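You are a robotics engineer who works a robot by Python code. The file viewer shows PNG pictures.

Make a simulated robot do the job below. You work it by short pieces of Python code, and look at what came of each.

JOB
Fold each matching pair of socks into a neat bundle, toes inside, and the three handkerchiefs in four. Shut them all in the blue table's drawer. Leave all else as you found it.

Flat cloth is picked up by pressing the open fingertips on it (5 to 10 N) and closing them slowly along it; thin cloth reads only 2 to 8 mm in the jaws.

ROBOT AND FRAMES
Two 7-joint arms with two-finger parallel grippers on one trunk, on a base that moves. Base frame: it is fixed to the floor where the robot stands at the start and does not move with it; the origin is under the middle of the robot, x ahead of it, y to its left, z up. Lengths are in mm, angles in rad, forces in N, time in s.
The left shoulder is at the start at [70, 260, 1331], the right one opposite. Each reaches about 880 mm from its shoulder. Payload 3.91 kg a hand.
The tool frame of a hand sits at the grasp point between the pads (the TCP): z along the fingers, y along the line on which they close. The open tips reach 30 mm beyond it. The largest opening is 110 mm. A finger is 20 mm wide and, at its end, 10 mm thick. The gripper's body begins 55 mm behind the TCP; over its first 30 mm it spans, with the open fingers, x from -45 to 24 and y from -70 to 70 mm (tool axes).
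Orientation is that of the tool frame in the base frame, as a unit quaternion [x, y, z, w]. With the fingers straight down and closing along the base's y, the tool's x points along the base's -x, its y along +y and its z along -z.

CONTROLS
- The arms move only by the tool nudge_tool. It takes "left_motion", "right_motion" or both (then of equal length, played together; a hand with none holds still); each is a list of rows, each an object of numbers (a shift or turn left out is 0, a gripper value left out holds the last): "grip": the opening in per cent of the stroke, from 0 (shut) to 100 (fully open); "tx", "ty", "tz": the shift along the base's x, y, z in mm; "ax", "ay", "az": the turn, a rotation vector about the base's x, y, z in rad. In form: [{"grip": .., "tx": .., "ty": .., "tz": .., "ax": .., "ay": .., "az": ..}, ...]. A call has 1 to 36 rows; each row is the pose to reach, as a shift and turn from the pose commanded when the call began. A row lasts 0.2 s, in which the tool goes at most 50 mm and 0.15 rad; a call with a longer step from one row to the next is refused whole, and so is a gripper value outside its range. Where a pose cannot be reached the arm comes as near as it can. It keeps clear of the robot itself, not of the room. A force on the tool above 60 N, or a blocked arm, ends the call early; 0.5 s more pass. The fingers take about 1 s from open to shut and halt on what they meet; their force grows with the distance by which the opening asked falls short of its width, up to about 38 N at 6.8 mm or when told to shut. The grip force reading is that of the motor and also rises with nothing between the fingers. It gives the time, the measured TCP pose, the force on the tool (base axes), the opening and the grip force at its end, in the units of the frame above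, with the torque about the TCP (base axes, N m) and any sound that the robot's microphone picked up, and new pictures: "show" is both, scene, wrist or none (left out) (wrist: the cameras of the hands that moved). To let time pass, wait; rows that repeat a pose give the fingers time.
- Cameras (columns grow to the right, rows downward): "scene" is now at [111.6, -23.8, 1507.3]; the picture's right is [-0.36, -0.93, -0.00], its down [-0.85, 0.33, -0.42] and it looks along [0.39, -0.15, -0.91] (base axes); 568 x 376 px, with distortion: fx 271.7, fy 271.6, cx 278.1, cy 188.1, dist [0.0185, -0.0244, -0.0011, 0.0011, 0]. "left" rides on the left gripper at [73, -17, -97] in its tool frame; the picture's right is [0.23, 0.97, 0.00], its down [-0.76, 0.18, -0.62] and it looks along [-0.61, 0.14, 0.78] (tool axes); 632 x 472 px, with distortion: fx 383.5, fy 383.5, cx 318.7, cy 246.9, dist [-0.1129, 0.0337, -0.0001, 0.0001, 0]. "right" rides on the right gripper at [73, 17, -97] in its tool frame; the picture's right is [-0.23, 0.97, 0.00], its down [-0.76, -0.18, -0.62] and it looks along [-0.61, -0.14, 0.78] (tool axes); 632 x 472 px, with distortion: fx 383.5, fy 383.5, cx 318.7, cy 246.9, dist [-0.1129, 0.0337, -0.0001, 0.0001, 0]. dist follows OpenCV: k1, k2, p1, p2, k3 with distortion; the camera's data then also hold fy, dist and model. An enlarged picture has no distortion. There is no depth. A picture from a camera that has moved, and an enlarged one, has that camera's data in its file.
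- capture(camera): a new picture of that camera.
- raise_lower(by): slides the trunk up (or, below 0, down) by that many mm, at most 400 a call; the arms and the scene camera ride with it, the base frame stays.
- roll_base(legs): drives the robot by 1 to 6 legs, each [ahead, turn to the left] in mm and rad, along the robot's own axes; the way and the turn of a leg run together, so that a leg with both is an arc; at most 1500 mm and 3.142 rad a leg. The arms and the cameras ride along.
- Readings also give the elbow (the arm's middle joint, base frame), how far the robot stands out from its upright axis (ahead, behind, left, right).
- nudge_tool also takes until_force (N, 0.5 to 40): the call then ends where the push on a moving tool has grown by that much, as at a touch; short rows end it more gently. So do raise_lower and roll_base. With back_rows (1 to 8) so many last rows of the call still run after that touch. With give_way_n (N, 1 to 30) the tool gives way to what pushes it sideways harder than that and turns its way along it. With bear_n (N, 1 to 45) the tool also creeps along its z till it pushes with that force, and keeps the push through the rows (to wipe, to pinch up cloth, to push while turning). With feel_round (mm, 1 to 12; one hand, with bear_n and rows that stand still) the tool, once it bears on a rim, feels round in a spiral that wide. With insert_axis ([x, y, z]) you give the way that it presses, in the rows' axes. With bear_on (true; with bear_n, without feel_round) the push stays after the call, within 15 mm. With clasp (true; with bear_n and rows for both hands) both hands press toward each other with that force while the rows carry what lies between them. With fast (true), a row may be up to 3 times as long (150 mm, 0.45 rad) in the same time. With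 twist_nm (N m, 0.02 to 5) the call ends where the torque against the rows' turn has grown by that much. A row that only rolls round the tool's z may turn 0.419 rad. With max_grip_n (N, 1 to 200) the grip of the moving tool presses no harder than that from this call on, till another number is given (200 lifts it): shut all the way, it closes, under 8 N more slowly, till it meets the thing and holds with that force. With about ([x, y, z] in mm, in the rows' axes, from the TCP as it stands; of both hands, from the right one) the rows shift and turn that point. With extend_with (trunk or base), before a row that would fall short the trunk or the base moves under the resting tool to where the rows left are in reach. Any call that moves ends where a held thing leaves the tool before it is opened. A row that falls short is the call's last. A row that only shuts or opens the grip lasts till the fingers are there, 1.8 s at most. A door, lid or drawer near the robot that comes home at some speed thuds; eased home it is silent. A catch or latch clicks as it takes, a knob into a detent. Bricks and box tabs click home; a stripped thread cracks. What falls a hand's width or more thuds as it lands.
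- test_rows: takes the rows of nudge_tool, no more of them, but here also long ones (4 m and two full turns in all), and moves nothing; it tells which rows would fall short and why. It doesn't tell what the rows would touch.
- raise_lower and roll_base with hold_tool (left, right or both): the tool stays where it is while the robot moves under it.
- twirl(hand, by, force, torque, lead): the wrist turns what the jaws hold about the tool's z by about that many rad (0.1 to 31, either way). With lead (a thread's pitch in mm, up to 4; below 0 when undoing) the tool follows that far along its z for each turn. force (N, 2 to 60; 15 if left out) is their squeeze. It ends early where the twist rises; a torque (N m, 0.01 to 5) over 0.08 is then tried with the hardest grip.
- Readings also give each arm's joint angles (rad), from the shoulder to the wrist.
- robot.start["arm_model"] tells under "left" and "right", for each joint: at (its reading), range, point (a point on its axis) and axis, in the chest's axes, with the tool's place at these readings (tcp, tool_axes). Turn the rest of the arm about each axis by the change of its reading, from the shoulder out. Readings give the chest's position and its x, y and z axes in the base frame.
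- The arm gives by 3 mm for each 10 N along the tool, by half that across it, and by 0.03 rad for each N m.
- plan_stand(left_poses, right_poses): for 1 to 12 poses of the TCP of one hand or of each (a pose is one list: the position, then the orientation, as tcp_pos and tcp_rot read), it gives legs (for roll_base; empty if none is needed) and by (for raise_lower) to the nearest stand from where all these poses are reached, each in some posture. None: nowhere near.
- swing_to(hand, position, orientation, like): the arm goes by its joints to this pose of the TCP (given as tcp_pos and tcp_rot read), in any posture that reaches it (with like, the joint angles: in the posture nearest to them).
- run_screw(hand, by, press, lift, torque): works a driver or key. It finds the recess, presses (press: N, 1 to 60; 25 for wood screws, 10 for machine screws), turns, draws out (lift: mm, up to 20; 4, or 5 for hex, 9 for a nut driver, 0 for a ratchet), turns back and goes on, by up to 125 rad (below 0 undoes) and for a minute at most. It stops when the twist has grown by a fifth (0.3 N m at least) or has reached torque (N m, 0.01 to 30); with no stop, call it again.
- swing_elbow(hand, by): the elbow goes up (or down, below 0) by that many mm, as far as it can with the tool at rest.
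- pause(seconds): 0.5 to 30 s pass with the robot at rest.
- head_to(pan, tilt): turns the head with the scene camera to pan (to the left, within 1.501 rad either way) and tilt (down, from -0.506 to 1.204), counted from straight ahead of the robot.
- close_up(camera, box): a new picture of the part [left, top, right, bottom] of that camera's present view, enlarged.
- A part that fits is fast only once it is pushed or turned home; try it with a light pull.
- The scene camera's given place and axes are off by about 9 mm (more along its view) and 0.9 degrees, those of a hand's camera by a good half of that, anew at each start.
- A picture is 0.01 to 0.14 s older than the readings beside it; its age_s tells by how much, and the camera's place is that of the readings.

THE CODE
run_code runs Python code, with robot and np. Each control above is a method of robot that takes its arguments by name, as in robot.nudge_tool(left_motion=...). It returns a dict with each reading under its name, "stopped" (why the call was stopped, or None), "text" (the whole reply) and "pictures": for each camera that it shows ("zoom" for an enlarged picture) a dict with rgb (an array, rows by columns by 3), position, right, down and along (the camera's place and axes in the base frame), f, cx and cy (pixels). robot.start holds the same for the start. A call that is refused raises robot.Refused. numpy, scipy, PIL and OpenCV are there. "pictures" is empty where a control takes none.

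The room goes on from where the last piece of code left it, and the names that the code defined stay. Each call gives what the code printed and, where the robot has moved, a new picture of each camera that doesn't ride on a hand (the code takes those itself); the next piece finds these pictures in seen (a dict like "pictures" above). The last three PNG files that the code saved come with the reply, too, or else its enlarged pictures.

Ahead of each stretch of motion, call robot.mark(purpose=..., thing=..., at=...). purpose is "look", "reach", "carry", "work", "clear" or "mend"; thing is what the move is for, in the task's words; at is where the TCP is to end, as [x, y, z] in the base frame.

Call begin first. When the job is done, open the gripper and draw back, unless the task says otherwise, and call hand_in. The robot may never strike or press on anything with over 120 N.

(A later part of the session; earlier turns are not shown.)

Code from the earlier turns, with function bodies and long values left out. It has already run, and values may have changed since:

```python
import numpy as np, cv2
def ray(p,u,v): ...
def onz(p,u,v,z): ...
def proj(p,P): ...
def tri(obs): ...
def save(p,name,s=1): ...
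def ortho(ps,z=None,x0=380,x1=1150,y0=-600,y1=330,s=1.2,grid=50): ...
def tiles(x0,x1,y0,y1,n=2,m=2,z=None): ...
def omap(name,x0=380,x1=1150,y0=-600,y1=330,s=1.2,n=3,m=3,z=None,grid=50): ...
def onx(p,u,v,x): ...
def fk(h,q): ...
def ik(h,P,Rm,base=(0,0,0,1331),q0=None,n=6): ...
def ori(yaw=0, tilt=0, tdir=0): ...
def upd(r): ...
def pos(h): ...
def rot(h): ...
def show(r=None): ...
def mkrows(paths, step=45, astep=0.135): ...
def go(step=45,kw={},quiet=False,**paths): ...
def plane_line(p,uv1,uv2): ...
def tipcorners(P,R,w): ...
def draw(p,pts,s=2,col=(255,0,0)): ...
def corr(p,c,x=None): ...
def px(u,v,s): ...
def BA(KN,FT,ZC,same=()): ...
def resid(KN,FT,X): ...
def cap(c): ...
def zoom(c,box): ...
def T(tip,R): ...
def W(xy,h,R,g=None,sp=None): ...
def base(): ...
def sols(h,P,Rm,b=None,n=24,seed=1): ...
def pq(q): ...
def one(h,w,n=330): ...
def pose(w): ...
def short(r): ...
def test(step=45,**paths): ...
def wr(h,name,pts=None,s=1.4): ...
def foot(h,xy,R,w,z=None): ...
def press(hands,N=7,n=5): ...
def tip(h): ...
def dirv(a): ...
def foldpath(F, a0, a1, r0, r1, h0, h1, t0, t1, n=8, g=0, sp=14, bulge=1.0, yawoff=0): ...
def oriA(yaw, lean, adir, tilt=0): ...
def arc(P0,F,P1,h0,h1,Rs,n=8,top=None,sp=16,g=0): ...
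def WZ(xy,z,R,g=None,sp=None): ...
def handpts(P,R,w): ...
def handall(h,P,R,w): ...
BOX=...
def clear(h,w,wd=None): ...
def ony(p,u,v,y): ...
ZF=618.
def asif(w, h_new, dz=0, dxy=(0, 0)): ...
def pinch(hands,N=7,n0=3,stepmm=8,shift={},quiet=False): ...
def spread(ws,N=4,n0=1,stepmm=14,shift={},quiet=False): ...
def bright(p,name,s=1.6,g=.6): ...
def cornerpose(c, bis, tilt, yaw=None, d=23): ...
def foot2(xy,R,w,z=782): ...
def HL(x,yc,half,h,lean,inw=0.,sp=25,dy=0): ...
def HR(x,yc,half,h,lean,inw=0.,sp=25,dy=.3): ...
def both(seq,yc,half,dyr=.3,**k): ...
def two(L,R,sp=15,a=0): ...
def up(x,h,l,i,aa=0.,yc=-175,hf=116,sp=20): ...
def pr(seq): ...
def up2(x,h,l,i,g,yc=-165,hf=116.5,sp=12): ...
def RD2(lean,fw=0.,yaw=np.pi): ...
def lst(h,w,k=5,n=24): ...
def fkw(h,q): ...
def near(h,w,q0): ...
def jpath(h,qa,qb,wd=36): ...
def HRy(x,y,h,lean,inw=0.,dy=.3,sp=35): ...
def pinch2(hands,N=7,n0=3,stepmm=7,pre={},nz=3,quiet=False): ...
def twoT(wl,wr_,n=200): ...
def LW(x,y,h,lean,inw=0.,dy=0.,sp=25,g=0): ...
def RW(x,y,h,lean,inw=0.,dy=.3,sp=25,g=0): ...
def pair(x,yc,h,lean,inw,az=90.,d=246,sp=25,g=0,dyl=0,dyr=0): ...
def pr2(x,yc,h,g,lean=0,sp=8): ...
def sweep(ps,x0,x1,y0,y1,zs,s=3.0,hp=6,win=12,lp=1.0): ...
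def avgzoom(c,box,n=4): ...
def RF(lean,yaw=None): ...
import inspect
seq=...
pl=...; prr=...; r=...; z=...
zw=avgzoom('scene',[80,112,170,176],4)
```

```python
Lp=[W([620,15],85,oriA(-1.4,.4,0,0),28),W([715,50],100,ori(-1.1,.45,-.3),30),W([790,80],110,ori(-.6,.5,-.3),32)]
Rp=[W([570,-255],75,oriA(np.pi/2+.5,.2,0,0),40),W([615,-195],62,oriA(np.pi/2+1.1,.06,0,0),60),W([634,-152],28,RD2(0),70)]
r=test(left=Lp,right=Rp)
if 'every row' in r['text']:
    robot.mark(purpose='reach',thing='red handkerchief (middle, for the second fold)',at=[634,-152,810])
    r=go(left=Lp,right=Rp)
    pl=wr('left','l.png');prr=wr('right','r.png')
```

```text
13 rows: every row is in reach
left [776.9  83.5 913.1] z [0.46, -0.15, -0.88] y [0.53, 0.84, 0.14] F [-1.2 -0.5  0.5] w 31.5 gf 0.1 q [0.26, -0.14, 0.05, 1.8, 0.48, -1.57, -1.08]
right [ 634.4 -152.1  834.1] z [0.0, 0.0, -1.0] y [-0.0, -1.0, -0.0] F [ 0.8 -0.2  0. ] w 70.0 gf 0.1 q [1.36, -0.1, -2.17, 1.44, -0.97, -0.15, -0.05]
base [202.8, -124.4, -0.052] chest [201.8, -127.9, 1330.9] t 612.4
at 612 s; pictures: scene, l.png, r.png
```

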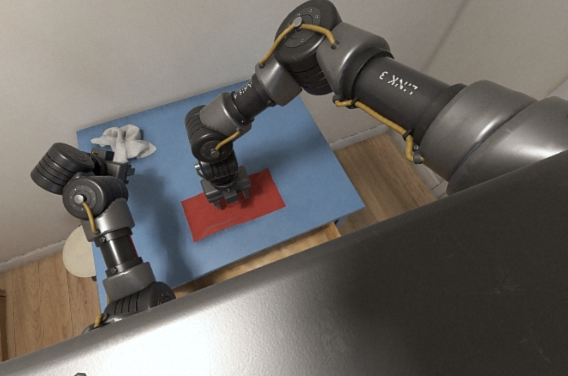

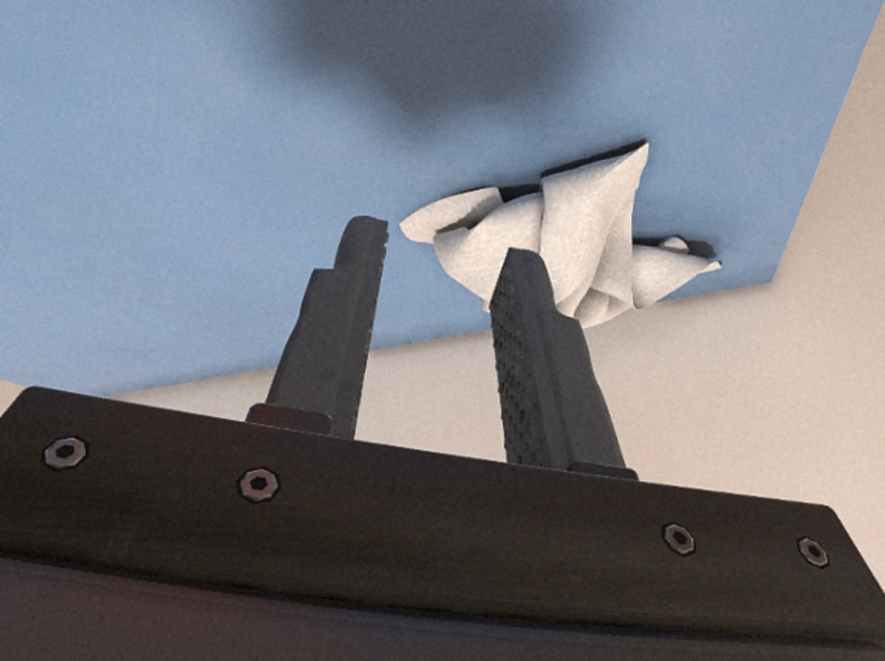

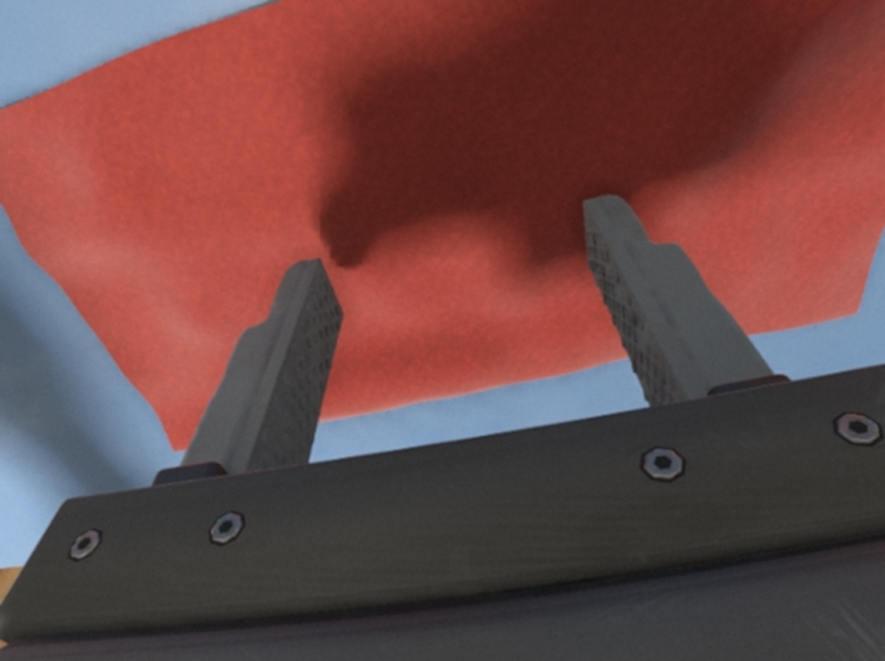

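```python
for nm,uv in [('L near',(176,451)),('R near',(857,313)),('L far',(0,108)),('L edge',(2,206)),('far edge',(280,1))]:
    print(nm,onz(prr,*px(*uv,1.4),784).round(1))
z=avgzoom('scene',[160,140,310,250],2)
save(ortho([z],784,520,760,-330,30,2.5,25),'o.png')
print(tip('right'))
```

```text
L near [564.4 -15.  784. ]
R near [ 573.2 -283.7  784. ]
L far [701.6 -40.7 784. ]
L edge [677.4 -20.6 784. ]
far edge [ 703.8 -125.5  784. ]
[ 634.46 -151.98  804.1 ]
at 612 s; pictures: o.png
```

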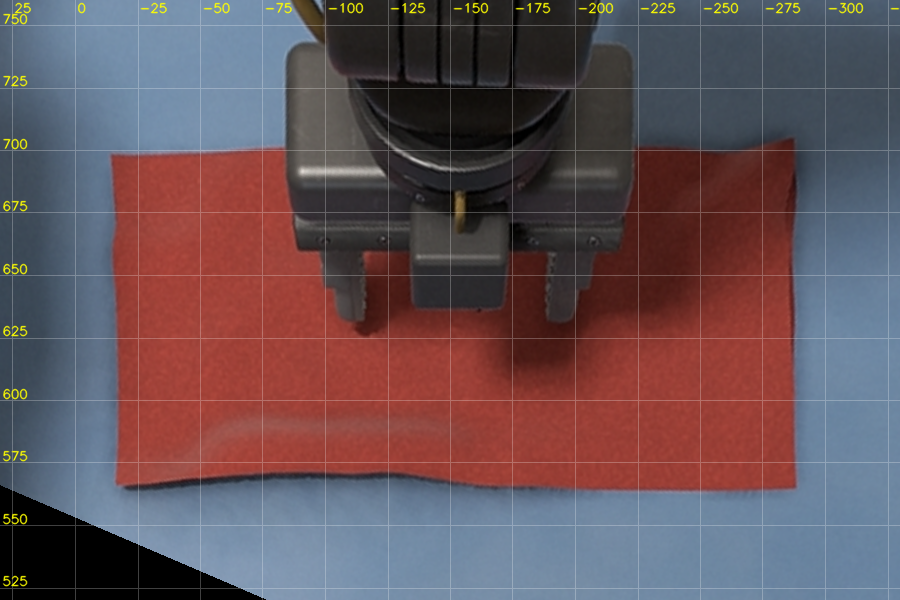

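```python
robot.mark(purpose='reach',thing='red handkerchief (middle)',at=[634,-151,812])
r=go(right=[W([634,-151],9,RD2(0),70,10)],quiet=True)
r=pinch2(['right'],11,n0=4,stepmm=8)
prr=wr('right','r.png')
z=avgzoom('scene',[160,140,310,250],1); bright(z,'s.png',1.2,0.9)
```

```text
left [776.   83.6 913.5] z [0.46, -0.14, -0.88] y [0.53, 0.84, 0.14] F [-0.9 -0.4  0.4] w 31.5 gf 0.2 q [0.26, -0.14, 0.04, 1.8, 0.48, -1.57, -1.08]
right [ 634.2 -150.5  811.6] z [0.0, -0.0, -1.0] y [0.0, -1.0, 0.0] F [ 0.2 -0.6 10.4] w 2.4 gf 37.8 q [1.3, -0.11, -2.17, 1.36, -0.97, -0.16, -0.11]
base [202.8, -124.4, -0.052] chest [200.5, -127.7, 1330.1] t 617.4
right tip [ 634.26 -150.56  781.6 ] w 2.4 gf 37.8
at 617 s; pictures: scene, r.png, s.png
```

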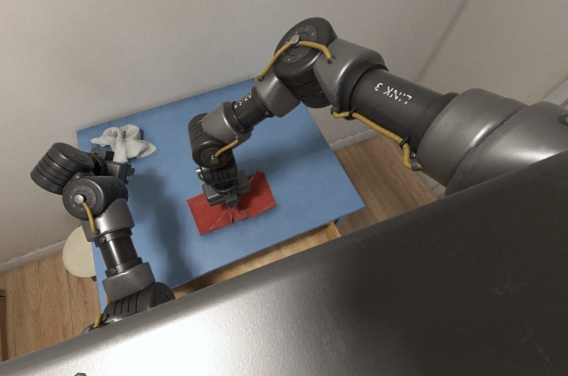

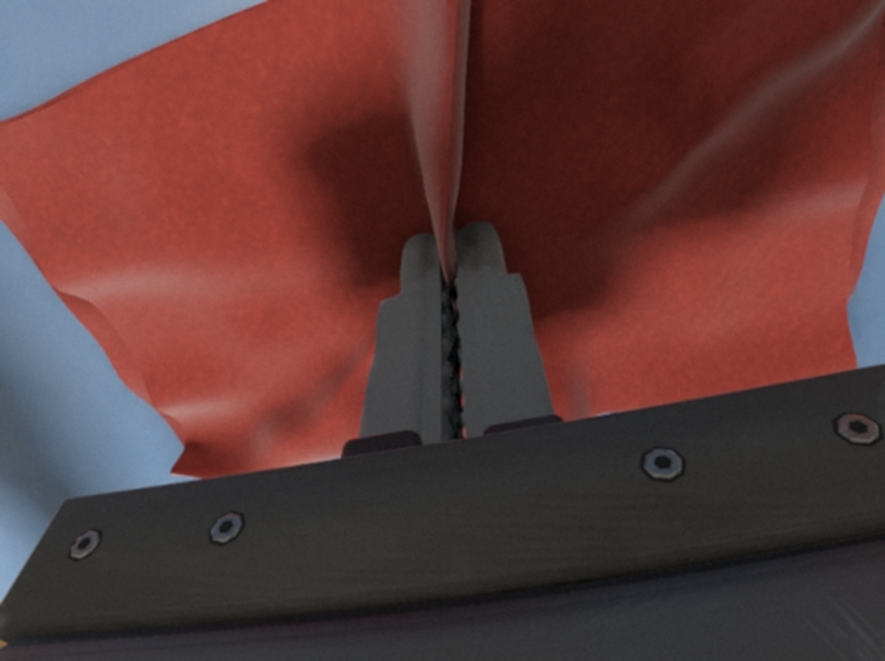

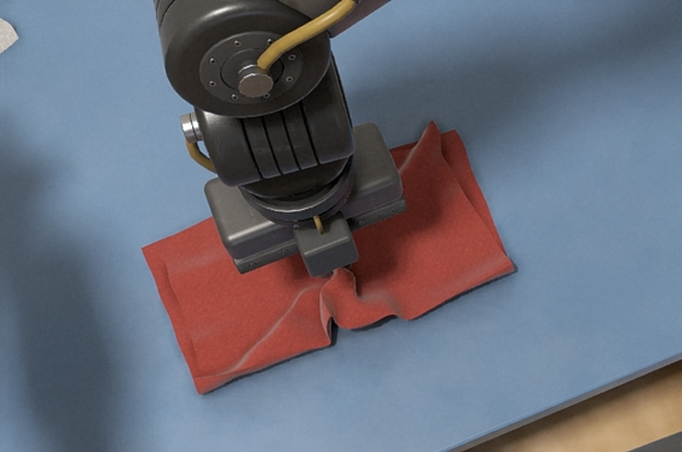

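```python
z=avgzoom('scene',[175,160,290,240],4)
save(ortho([z],784,520,760,-330,30,2.5,25),'o.png')
zz=zoom('right',[250,100,400,260]); bright(zz,'r.png',1.4,0.6)
zl=cap('left'); 
```

```text
at 617 s; pictures: o.png, r.png
```

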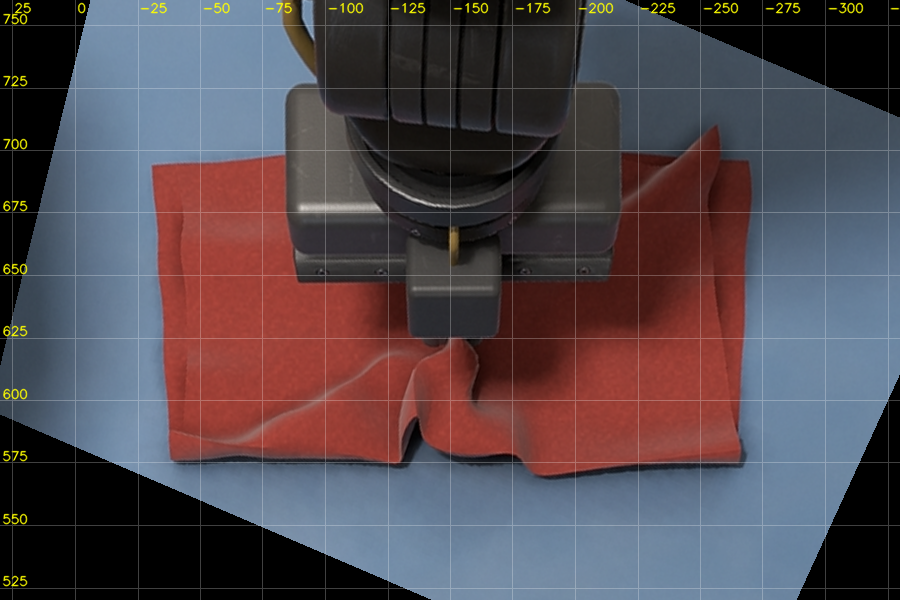

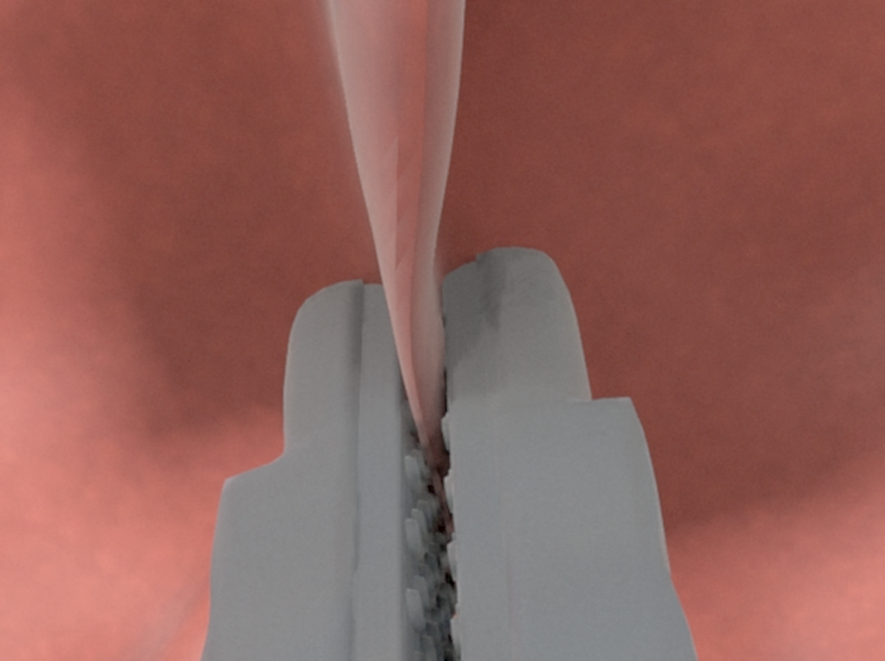

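```python
car=[W([634,-151],60,RD2(0),0,14),W([634,-151],128,RD2(-.1),0,18)]
r=test(right=car)
robot.mark(purpose='work',thing='red handkerchief (second fold)',at=[634,-151,935])
r=go(right=car)
prr=wr('right','r.png')
z=avgzoom('scene',[160,120,310,230],1); bright(z,'s.png',1.2,0.8)
```

```text
8 rows: every row is in reach
left [776.8  83.5 912.9] z [0.46, -0.15, -0.88] y [0.53, 0.84, 0.14] F [-0.6 -0.6  0.5] w 31.5 gf 0.1 q [0.26, -0.14, 0.05, 1.79, 0.48, -1.56, -1.08]
right [ 634.2 -154.4  930.3] z [0.0, 0.1, -1.0] y [-0.01, -0.99, -0.1] F [ 0.8 -0.4 -0.3] w 2.4 gf 37.7 q [1.51, 0.03, -2.0, 1.72, -1.05, -0.13, 0.05]
base [202.8, -124.4, -0.052] chest [201.8, -127.8, 1331.7] t 619.6
at 620 s; pictures: scene, r.png, s.png
```

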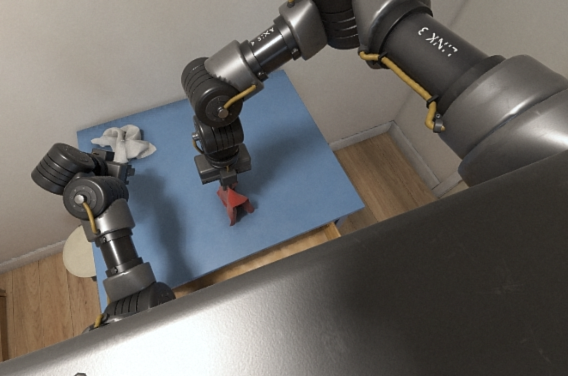

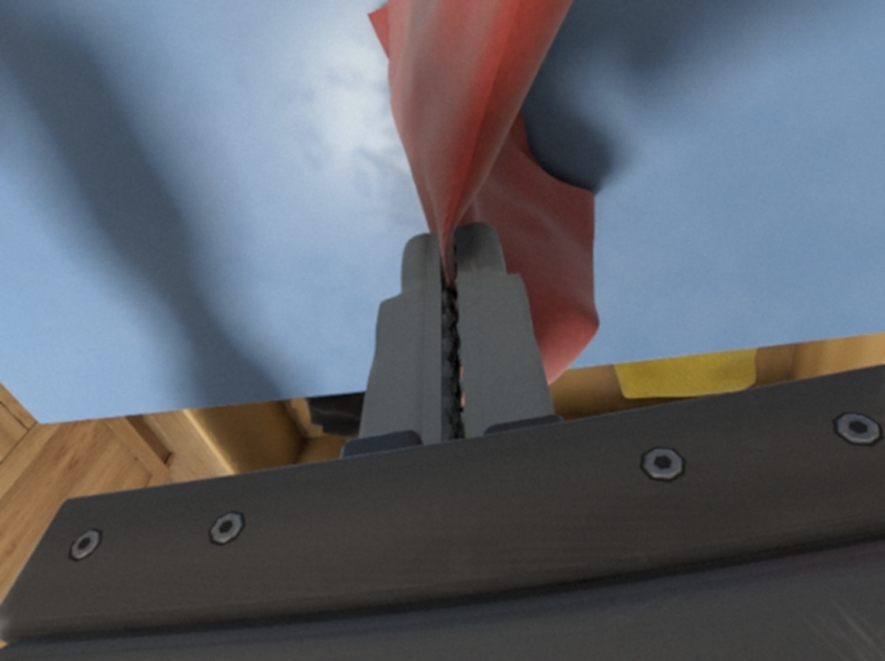

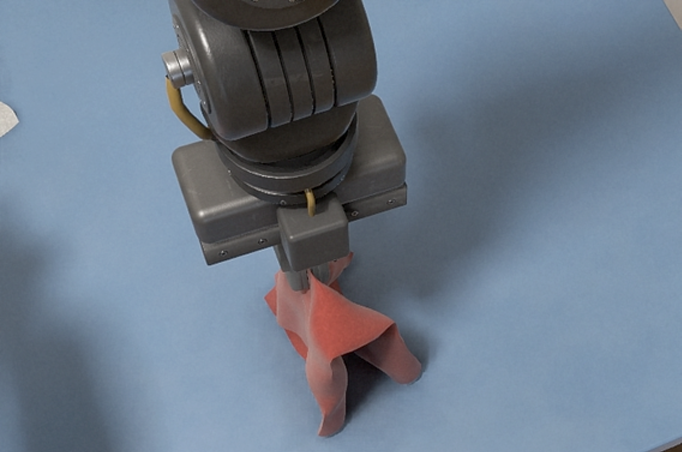

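```python
z=avgzoom('scene',[195,165,280,240],4); bright(z,'s.png',1.6,0.75)
zz=cap('right'); bright(zz,'r.png',1.4,0.7)
print(tri([(z,*px(0,0,1)),(zz,*px(595,192,1.4))]) if False else '')
for hh in (780,790,800): print(hh,onz(zz,*px(595,192,1.4),hh).round())
```

```text
780 [ 593. -201.  780.]
790 [ 598. -200.  790.]
800 [ 602. -199.  800.]
at 620 s; pictures: s.png, r.png
```

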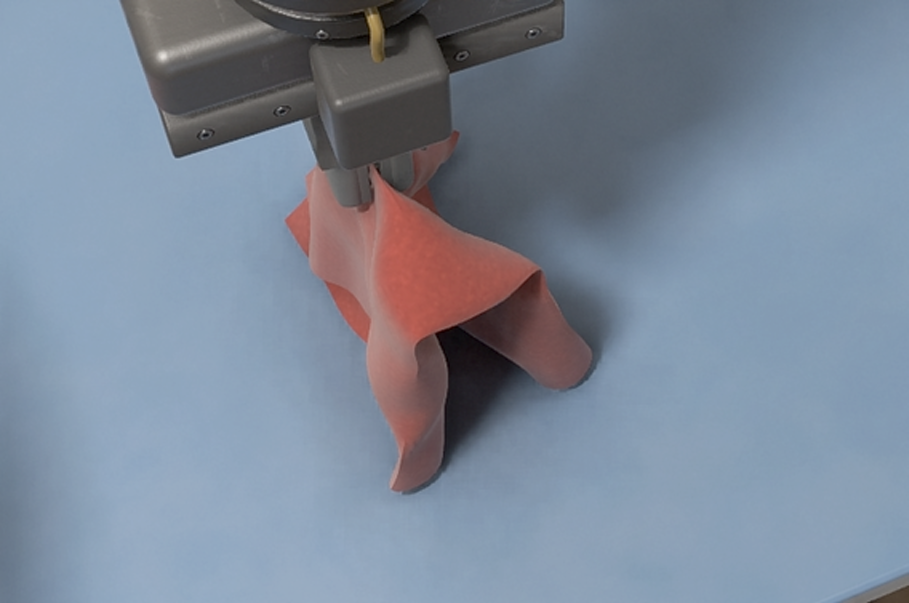

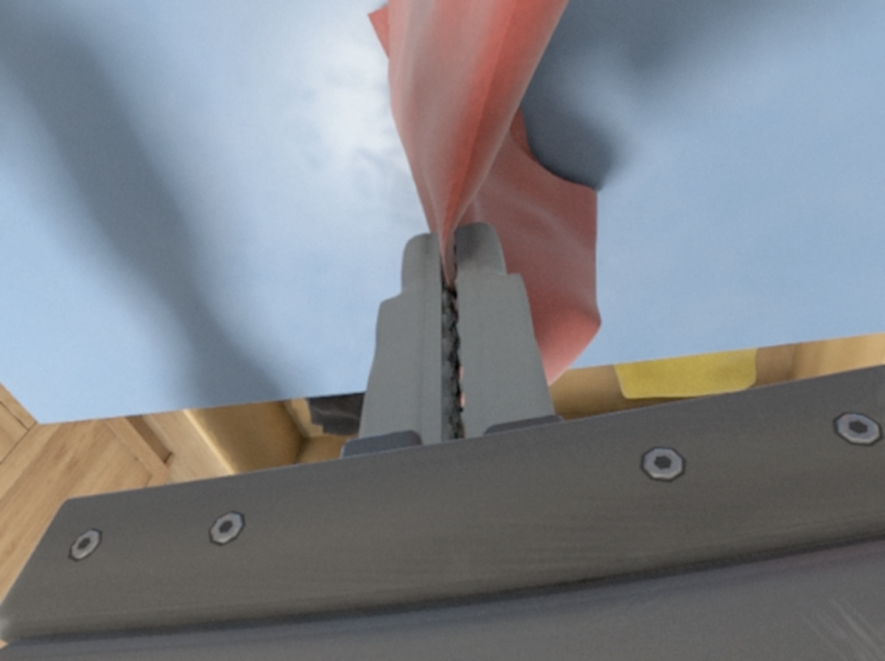

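```python
print('far +y corner',tri([(z,*px(286,222,1.6)),(zz,*px(368,14,1.4))]))
print('near -y corner',tri([(z,*px(590,365,1.6)),(zz,*px(596,191,1.4))]))
print('right kink',tri([(z,*px(541,270,1.6)),(zz,*px(600,322,1.4))]))
for hh in (785,800,850): print(hh,'near +y',onz(z,*px(392,490,1.6),hh).round(),'left kink',onz(z,*px(418,345,1.6),hh+50).round(),'far -y',onz(z,*px(458,131,1.6),hh).round())
xq=370
car=[W([545,-175],140,RD2(-.25,.03)),W([445,-200],128,RD2(-.3,.08)),WZ([xq+10,-212],815,RD2(-.25,.08)),WZ([xq,-222],ZF+140,RD2(-.05))]
lay=[WZ([xq,-210],ZF+112,RD2(0),0,14),WZ([xq,-176],ZF+80,RD2(0),0,14),WZ([xq,-133],ZF+44,RD2(-.05),0,14),WZ([xq,-95],ZF+14,RD2(-.1),0,14)]
r=test(right=car+lay)
for w in car+lay: print(clear('right',w,4))
```

```text
far +y corner (array([ 688.58, -117.51,  776.6 ]), [0.4, 0.4])
near -y corner (array([ 591.88, -201.18,  776.16]), [0.4, 0.4])
right kink (array([ 589.86, -190.49,  875.88]), [0.6, 0.6])
785 near +y [ 572. -121.  785.] left kink [ 598. -147.  835.] far -y [ 695. -189.  785.]
800 near +y [ 567. -121.  800.] left kink [ 592. -147.  850.] far -y [ 687. -188.  800.]
850 near +y [ 549. -123.  850.] left kink [ 571. -147.  900.] far -y [ 660. -185.  850.]
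26 rows: every row is in reach
{'top': 134, 'front': 313, 'lside': 353, 'rside': 272, 'floor': 296}
{'top': 125, 'front': 225, 'lside': 370, 'rside': 245, 'floor': 283}
{'top': 95, 'front': 119, 'lside': 350, 'rside': 166, 'floor': 193}
{'top': 85, 'front': 92, 'lside': 316, 'rside': 141, 'floor': 139}
{'top': 59, 'front': 86, 'lside': 291, 'rside': 138, 'floor': 112}
{'top': 30, 'front': 66, 'lside': 251, 'rside': 156, 'floor': 80}
{'top': 16, 'front': 57, 'lside': 209, 'rside': 189, 'floor': 43}
{'top': 16, 'front': 56, 'lside': 175, 'rside': 219, 'floor': 13}
at 620 s; pictures: scene
```

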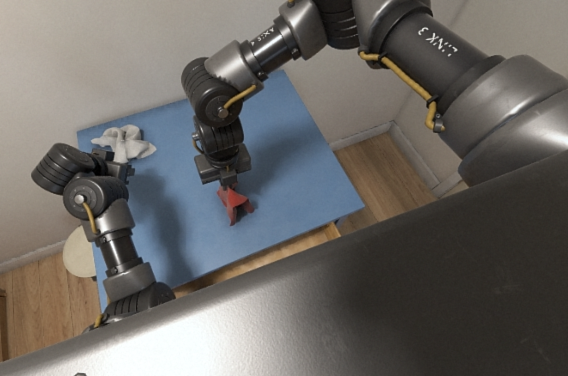

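```python
car=[W([610,-155],152,RD2(-.15),0,25),W([545,-175],152,RD2(-.25,.03),0,30),W([445,-200],140,RD2(-.3,.08),0,35),WZ([xq+10,-212],825,RD2(-.25,.08),0,35),WZ([xq,-222],ZF+150,RD2(-.05),0,25)]
r=test(right=car)
if 'every row' in r['text']:
    robot.mark(purpose='carry',thing='red handkerchief',at=[xq,-222,800])
    r=go(right=car)
    prr=wr('right','r.png')
    bright(prr,'r.png',1.4,0.7)
```

```text
16 rows: every row is in reach
left [776.7  83.7 912.8] z [0.46, -0.15, -0.88] y [0.53, 0.84, 0.14] F [-0.7 -0.5  0.4] w 31.5 gf 0.1 q [0.26, -0.14, 0.05, 1.79, 0.48, -1.56, -1.08]
right [ 368.4 -223.6  797.9] z [-0.0, 0.05, -1.0] y [0.01, -1.0, -0.05] F [ 0.7 -0.4 -0.3] w 2.4 gf 38.3 q [1.0, -0.02, -2.29, 2.09, -1.21, -0.86, 0.53]
base [202.8, -124.4, -0.052] chest [201.7, -127.8, 1331.3] t 623.9
at 625 s; pictures: scene, r.png
```

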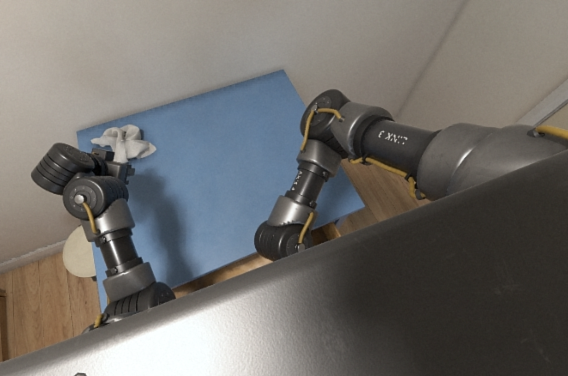

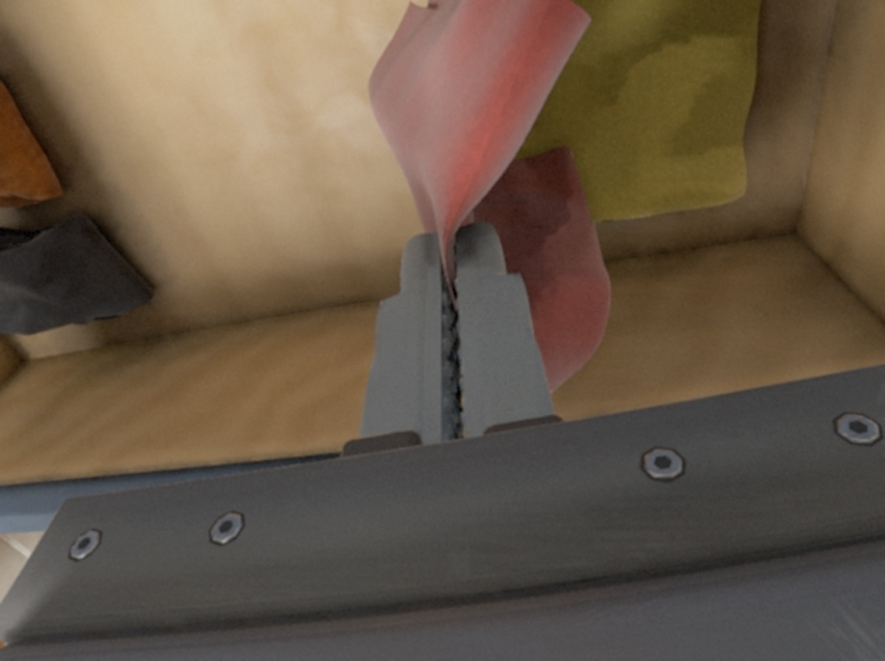

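```python
lay=[WZ([xq,-268],ZF+146,RD2(.05),0,20),WZ([xq,-250],ZF+130,RD2(.08),0,12),WZ([xq,-212],ZF+116,RD2(.05),0,14),WZ([xq,-178],ZF+86,RD2(.03),0,14)]
r=test(right=lay)
if 'every row' in r['text']:
    robot.mark(purpose='carry',thing='red handkerchief (lay it folded in the drawer)',at=[xq,-95,662])
    r=go(right=lay)
    prr=cap('right');bright(prr,'r.png',1.4,0.7)
```

```text
13 rows: every row is in reach
left [776.7  83.6 913. ] z [0.46, -0.15, -0.88] y [0.53, 0.84, 0.14] F [-0.7 -0.4  0.2] w 31.5 gf 0.0 q [0.26, -0.14, 0.05, 1.8, 0.48, -1.57, -1.08]
right [ 371.7 -176.8  733.8] z [-0.0, -0.03, -1.0] y [-0.0, -1.0, 0.03] F [ 0.7 -0.2 -0.4] w 2.4 gf 37.8 q [0.85, -0.11, -2.24, 1.73, -1.17, -0.78, 0.32]
base [202.8, -124.4, -0.052] chest [201.6, -127.7, 1330.4] t 627.6
at 628 s; pictures: scene, r.png
```

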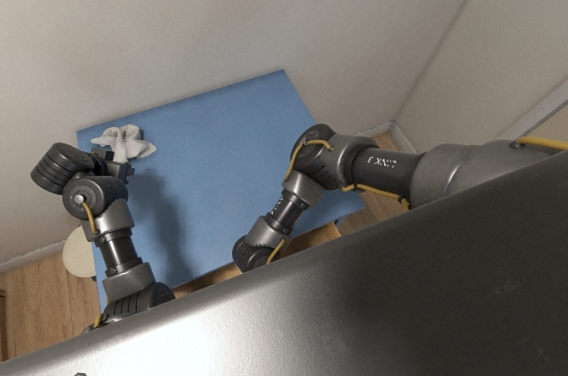

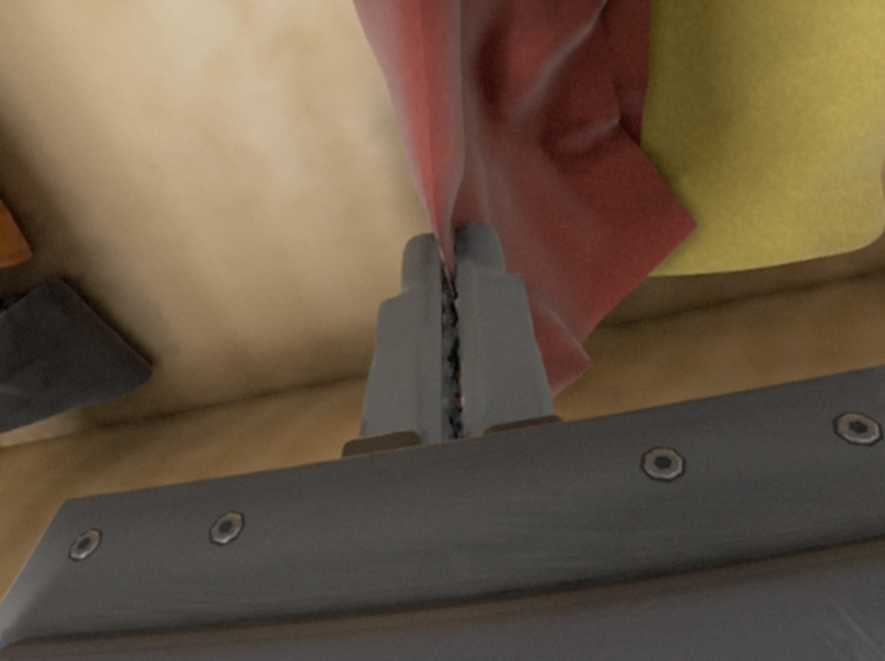

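```python
lay=[WZ([xq,-135],ZF+52,RD2(-.02),0,14),WZ([xq,-108],ZF+28,RD2(-.07),0,12),WZ([xq,-88],ZF+17,RD2(-.1),0,12)]
r=test(right=lay)
if 'every row' in r['text']:
    r=go(right=lay)
    prr=cap('right');bright(prr,'r.png',1.4,0.6)
```

```text
9 rows: every row is in reach
left [776.6  83.5 913. ] z [0.46, -0.15, -0.88] y [0.53, 0.84, 0.14] F [-0.5 -0.5  0.3] w 31.5 gf 0.1 q [0.26, -0.14, 0.05, 1.8, 0.48, -1.57, -1.08]
right [368.9 -90.9 665.7] z [0.0, 0.1, -1.0] y [0.0, -1.0, -0.1] F [ 0.7 -0.5  0. ] w 2.4 gf 38.2 q [0.65, -0.14, -2.14, 1.35, -0.81, -0.79, -0.23]
base [202.8, -124.4, -0.052] chest [201.5, -127.9, 1330.4] t 629.9
at 630 s; pictures: scene, r.png
```

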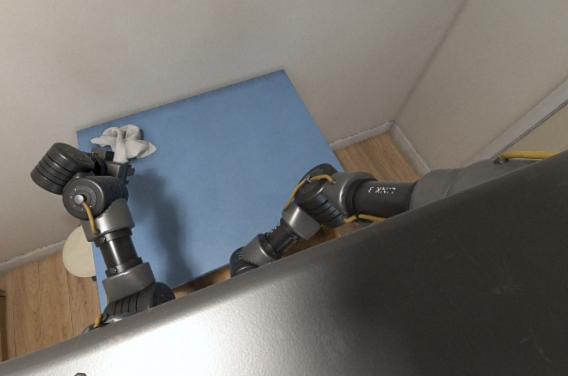

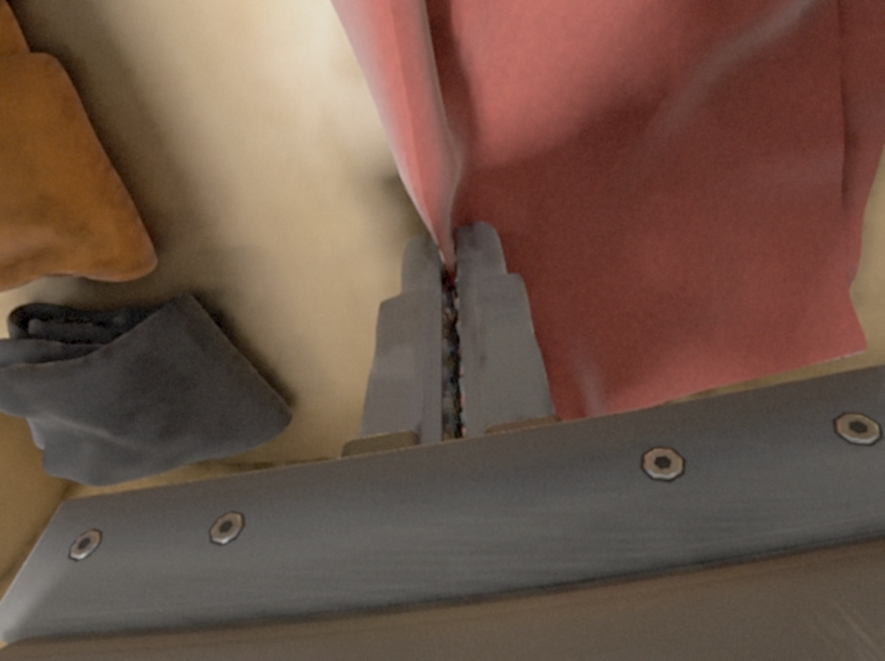

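```python
rel=[WZ([xq,-84],ZF+15,RD2(-.1),9,10),WZ([xq,-74],ZF+15,RD2(-.13),17,10),WZ([xq,-46],ZF+15,RD2(-.2),20,10),WZ([xq+2,-42],ZF+60,RD2(-.25),20,20),WZ([xq+8,-80],ZF+135,RD2(-.25),24,35)]
r=test(right=rel)
print([clear('right',w) for w in rel])
if 'every row' in r['text']:
    robot.mark(purpose='clear',thing='red handkerchief',at=[xq+8,-80,785])
    r=go(right=rel)
    pA=cap('right');bright(pA,'r.png',1.4,0.6)
```

```text
11 rows: every row is in reach
[{'top': 16, 'front': 57, 'lside': 164, 'rside': 230, 'floor': 14}, {'top': 16, 'front': 57, 'lside': 157, 'rside': 236, 'floor': 13}, {'top': 16, 'front': 56, 'lside': 135, 'rside': 256, 'floor': 11}, {'top': 14, 'front': 59, 'lside': 141, 'rside': 258, 'floor': 55}, {'top': 68, 'front': 94, 'lside': 201, 'rside': 240, 'floor': 130}]
left [776.6  83.6 913. ] z [0.46, -0.15, -0.88] y [0.53, 0.84, 0.14] F [-0.7 -0.6  0.2] w 31.5 gf 0.0 q [0.26, -0.14, 0.05, 1.8, 0.48, -1.56, -1.08]
right [378.2 -87.7 781.5] z [0.0, 0.25, -0.97] y [0.0, -0.97, -0.25] F [ 0.8 -0.4 -0.4] w 23.6 gf 0.1 q [0.77, -0.04, -1.96, 1.81, -1.09, -0.91, 0.05]
base [202.8, -124.4, -0.052] chest [201.5, -127.7, 1330.6] t 632.8
at 633 s; pictures: scene, r.png
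```

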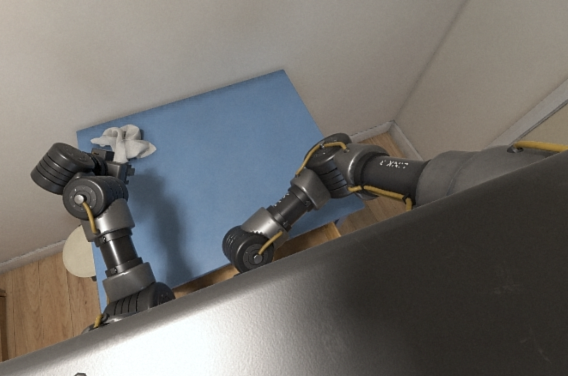

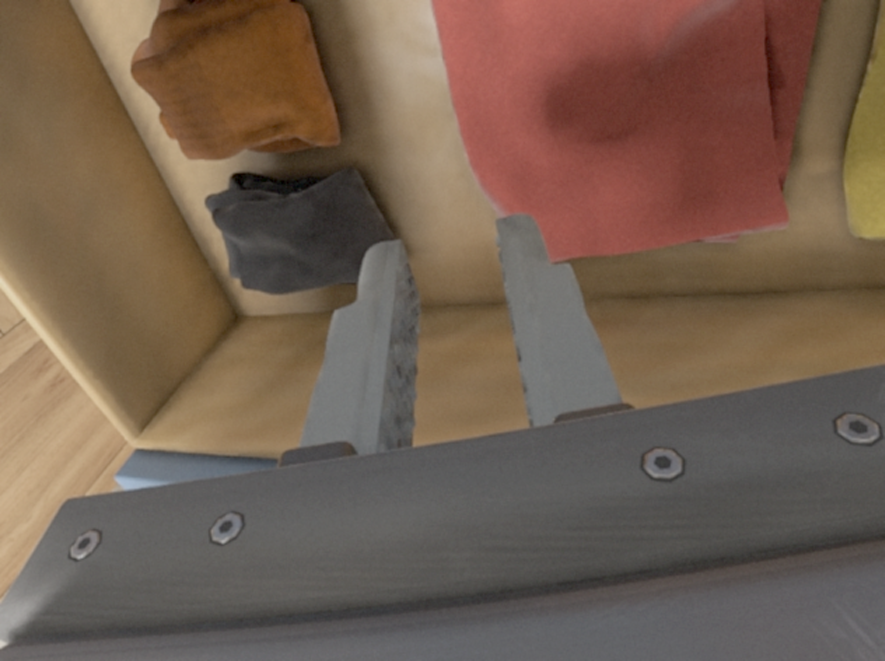

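```python
up=[WZ([420,-150],812,RD2(-.3,.05),28,35)]
r=test(right=up);print([clear('right',w) for w in up])
if 'every row' in r['text']:
    r=go(right=up)
    pB=cap('right');bright(pB,'r.png',1.4,0.6)
    o=ortho([pB],ZF+6,260,480,-390,-10,2.4,25); save((255*(o/255.)**.6).astype(np.uint8),'o.png')
```

```text
3 rows: every row is in reach
[{'top': 55, 'front': 152, 'lside': 279, 'rside': 202, 'floor': 186}]
left [776.8  83.4 913. ] z [0.46, -0.15, -0.88] y [0.53, 0.84, 0.14] F [-0.6 -0.5  0.2] w 31.5 gf 0.1 q [0.26, -0.14, 0.05, 1.8, 0.48, -1.56, -1.08]
right [ 418.9 -159.6  841.2] z [0.04, 0.29, -0.95] y [0.01, -0.96, -0.29] F [ 0.9  0.  -0.1] w 27.7 gf 0.0 q [0.92, 0.17, -1.91, 2.13, -1.18, -0.91, 0.15]
base [202.8, -124.4, -0.052] chest [201.7, -128.0, 1330.6] t 633.9
at 634 s; pictures: scene, r.png, o.png
```

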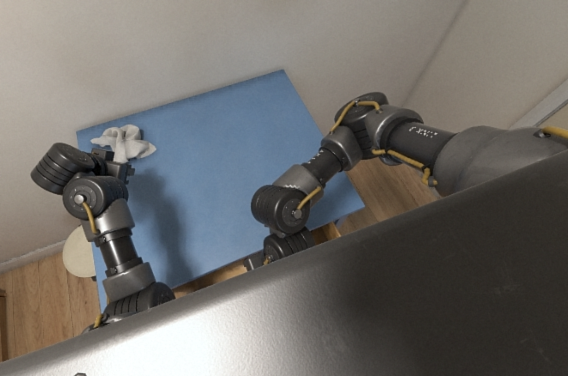

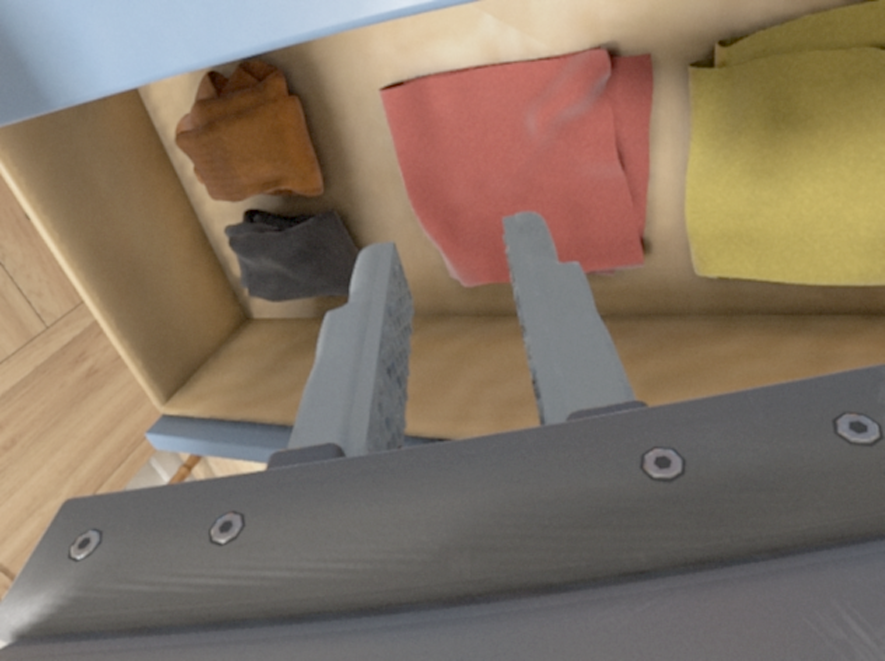

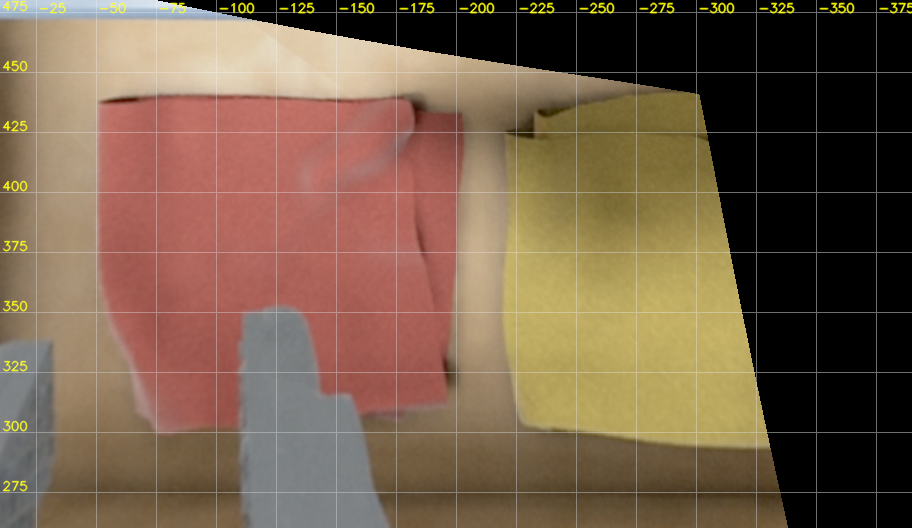

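```python
zB=avgzoom('right',[255,15,485,215],4); bright(zB,'r.png',1.3,0.6)
pB2=cap('right')
zs=np.arange(610,650,1.5)
H,S=sweep([pA,pB],300,440,-215,-40,zs,s=2.0,hp=6,win=14,lp=1.2)
np.set_printoptions(linewidth=200)
print((H[10::24,10::24]-616).round().astype(int)); print((S[10::24,10::24]*10).round().astype(int))
```

```text
[[33 32 32 33 -6 -6 -6 -6 33 28 -6  3 15 -6 -6]
 [12 15 24 -6 -6 -6 14 16  9  9 -6 -3  6 -6 -6]
 [12 14 15  3  3  2  2  4  9  2 -4  2  2 10 33]
 [12 14 14  6  2  0  0  4  8  2  2  3  4 12 21]
 [12 12 12  4  2  0  2  3  3  2  3  8  8 10 10]
 [12 14 14  6  6  4  2  2  2  2  3  8  8  8  4]
 [12 14 14  6  4  4  4  2  3  3  2  3  3  6  6]
 [ 9 10 12 15  9  9 10 32 33  4  3  3  3  9  9]
 [ 6 10 12 15 18 18 21 28 32  8  9  6  6  6  4]
 [24 10 12 12 28 33 16 -6 15 14  9  9  6  4  0]
 [18  8  6  6 22 28 15 32  9  3 27 18 24  2 -2]
 [12 -2 -2 -3 10 14 26 27 -6 -2 20 22 16 15 10]]
[[ 0 -1  1  2  0  0  0  0  1  0  0  0  0  0  0]
 [ 4  4  0  1  1  1  0  0  3  1  0  1  0  0 -1]
 [ 7  8  5  4  3  2  2  2  5  3  2  3  1  0 -1]
 [ 8  9  6  5  5  4  4  4  5  4  4  5  4  4  4]
 [ 8  9  6  5  2  3  4  4  5  5  5  7  7  8  7]
 [ 8  9  7  5  4  3  3  4  5  5  5  7  7  8  8]
 [ 7  8  7  5  6  5  3  3  4  4  5  7  7  8  8]
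 [ 7  8  7  6  4  4  3  2  2  4  5  6  6  7  8]
 [ 5  7  5  4  4  3  3  2  2  3  5  5  6  7  8]
 [ 3  4  3  2  3  5  4  2  2  2  3  4  6  7  7]
 [ 3  4  3  2  4  6  3  1  1  2  1  3  4  5  6]
 [ 7  4  4  3  6  6  2  0  1  2  2  5  7  7  8]]
at 634 s; pictures: r.png
```

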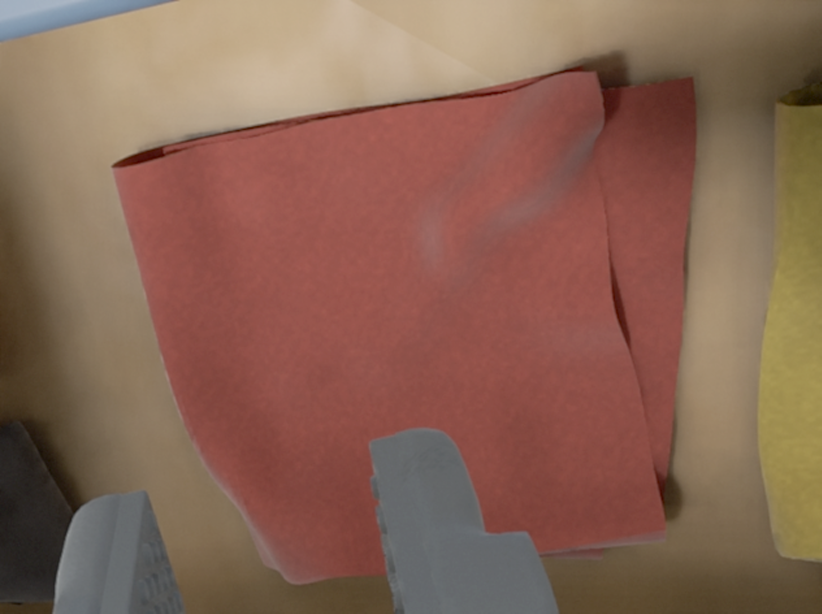

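```python
zl=avgzoom('left',[270,80,530,250],4); bright(zl,'l.png',1.5,1.5)
zw=avgzoom('scene',[80,112,170,176],4); bright(zw,'w.png',1.5,1.3)
```

```text
at 634 s; pictures: l.png, w.png
```

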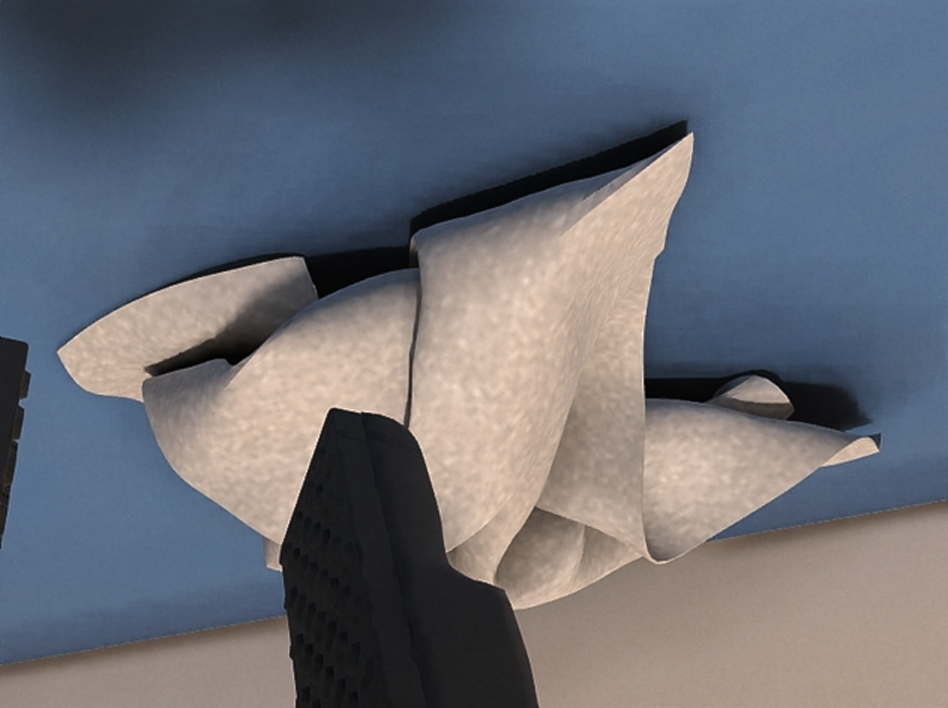

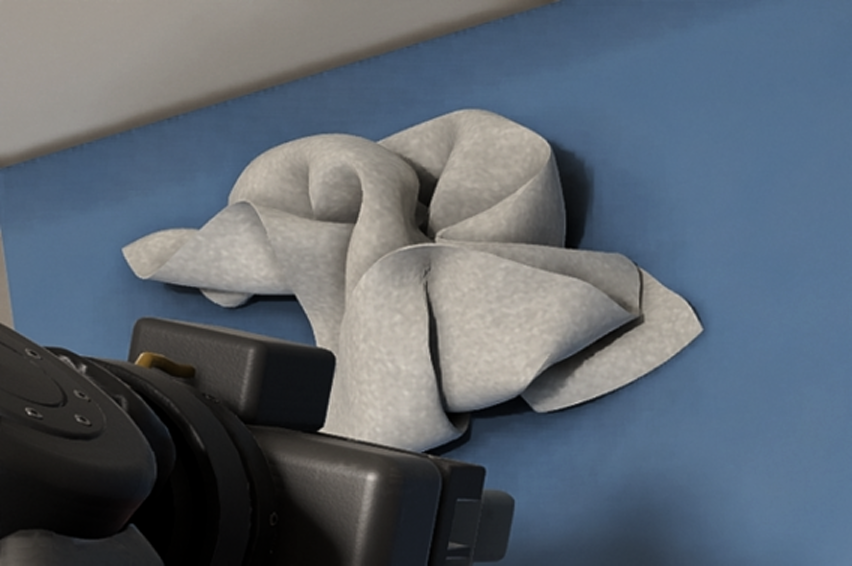

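```python
def enh(p,name,s=1.6,amt=2.0,sig=12):
    im=p['rgb'].astype(np.float32).mean(2);b=cv2.GaussianBlur(im,(0,0),sig);im=cv2.GaussianBlur(im,(0,0),.8)
    o=np.clip(128+(im-b)*amt+(b-b.mean())*.6,0,255).astype(np.uint8)
    save(cv2.cvtColor(cv2.resize(o,None,fx=s,fy=s,interpolation=cv2.INTER_CUBIC),cv2.COLOR_GRAY2RGB),name)
z1=avgzoom('left',[375,95,485,205],8); enh(z1,'l.png',1.8,3.0)
z2=avgzoom('left',[380,160,520,240],8); enh(z2,'l2.png',1.6,3.0)
z3=avgzoom('scene',[105,120,160,165],8); enh(z3,'w.png',1.8,3.0)
```

```text
at 634 s; pictures: l.png, l2.png, w.png
```

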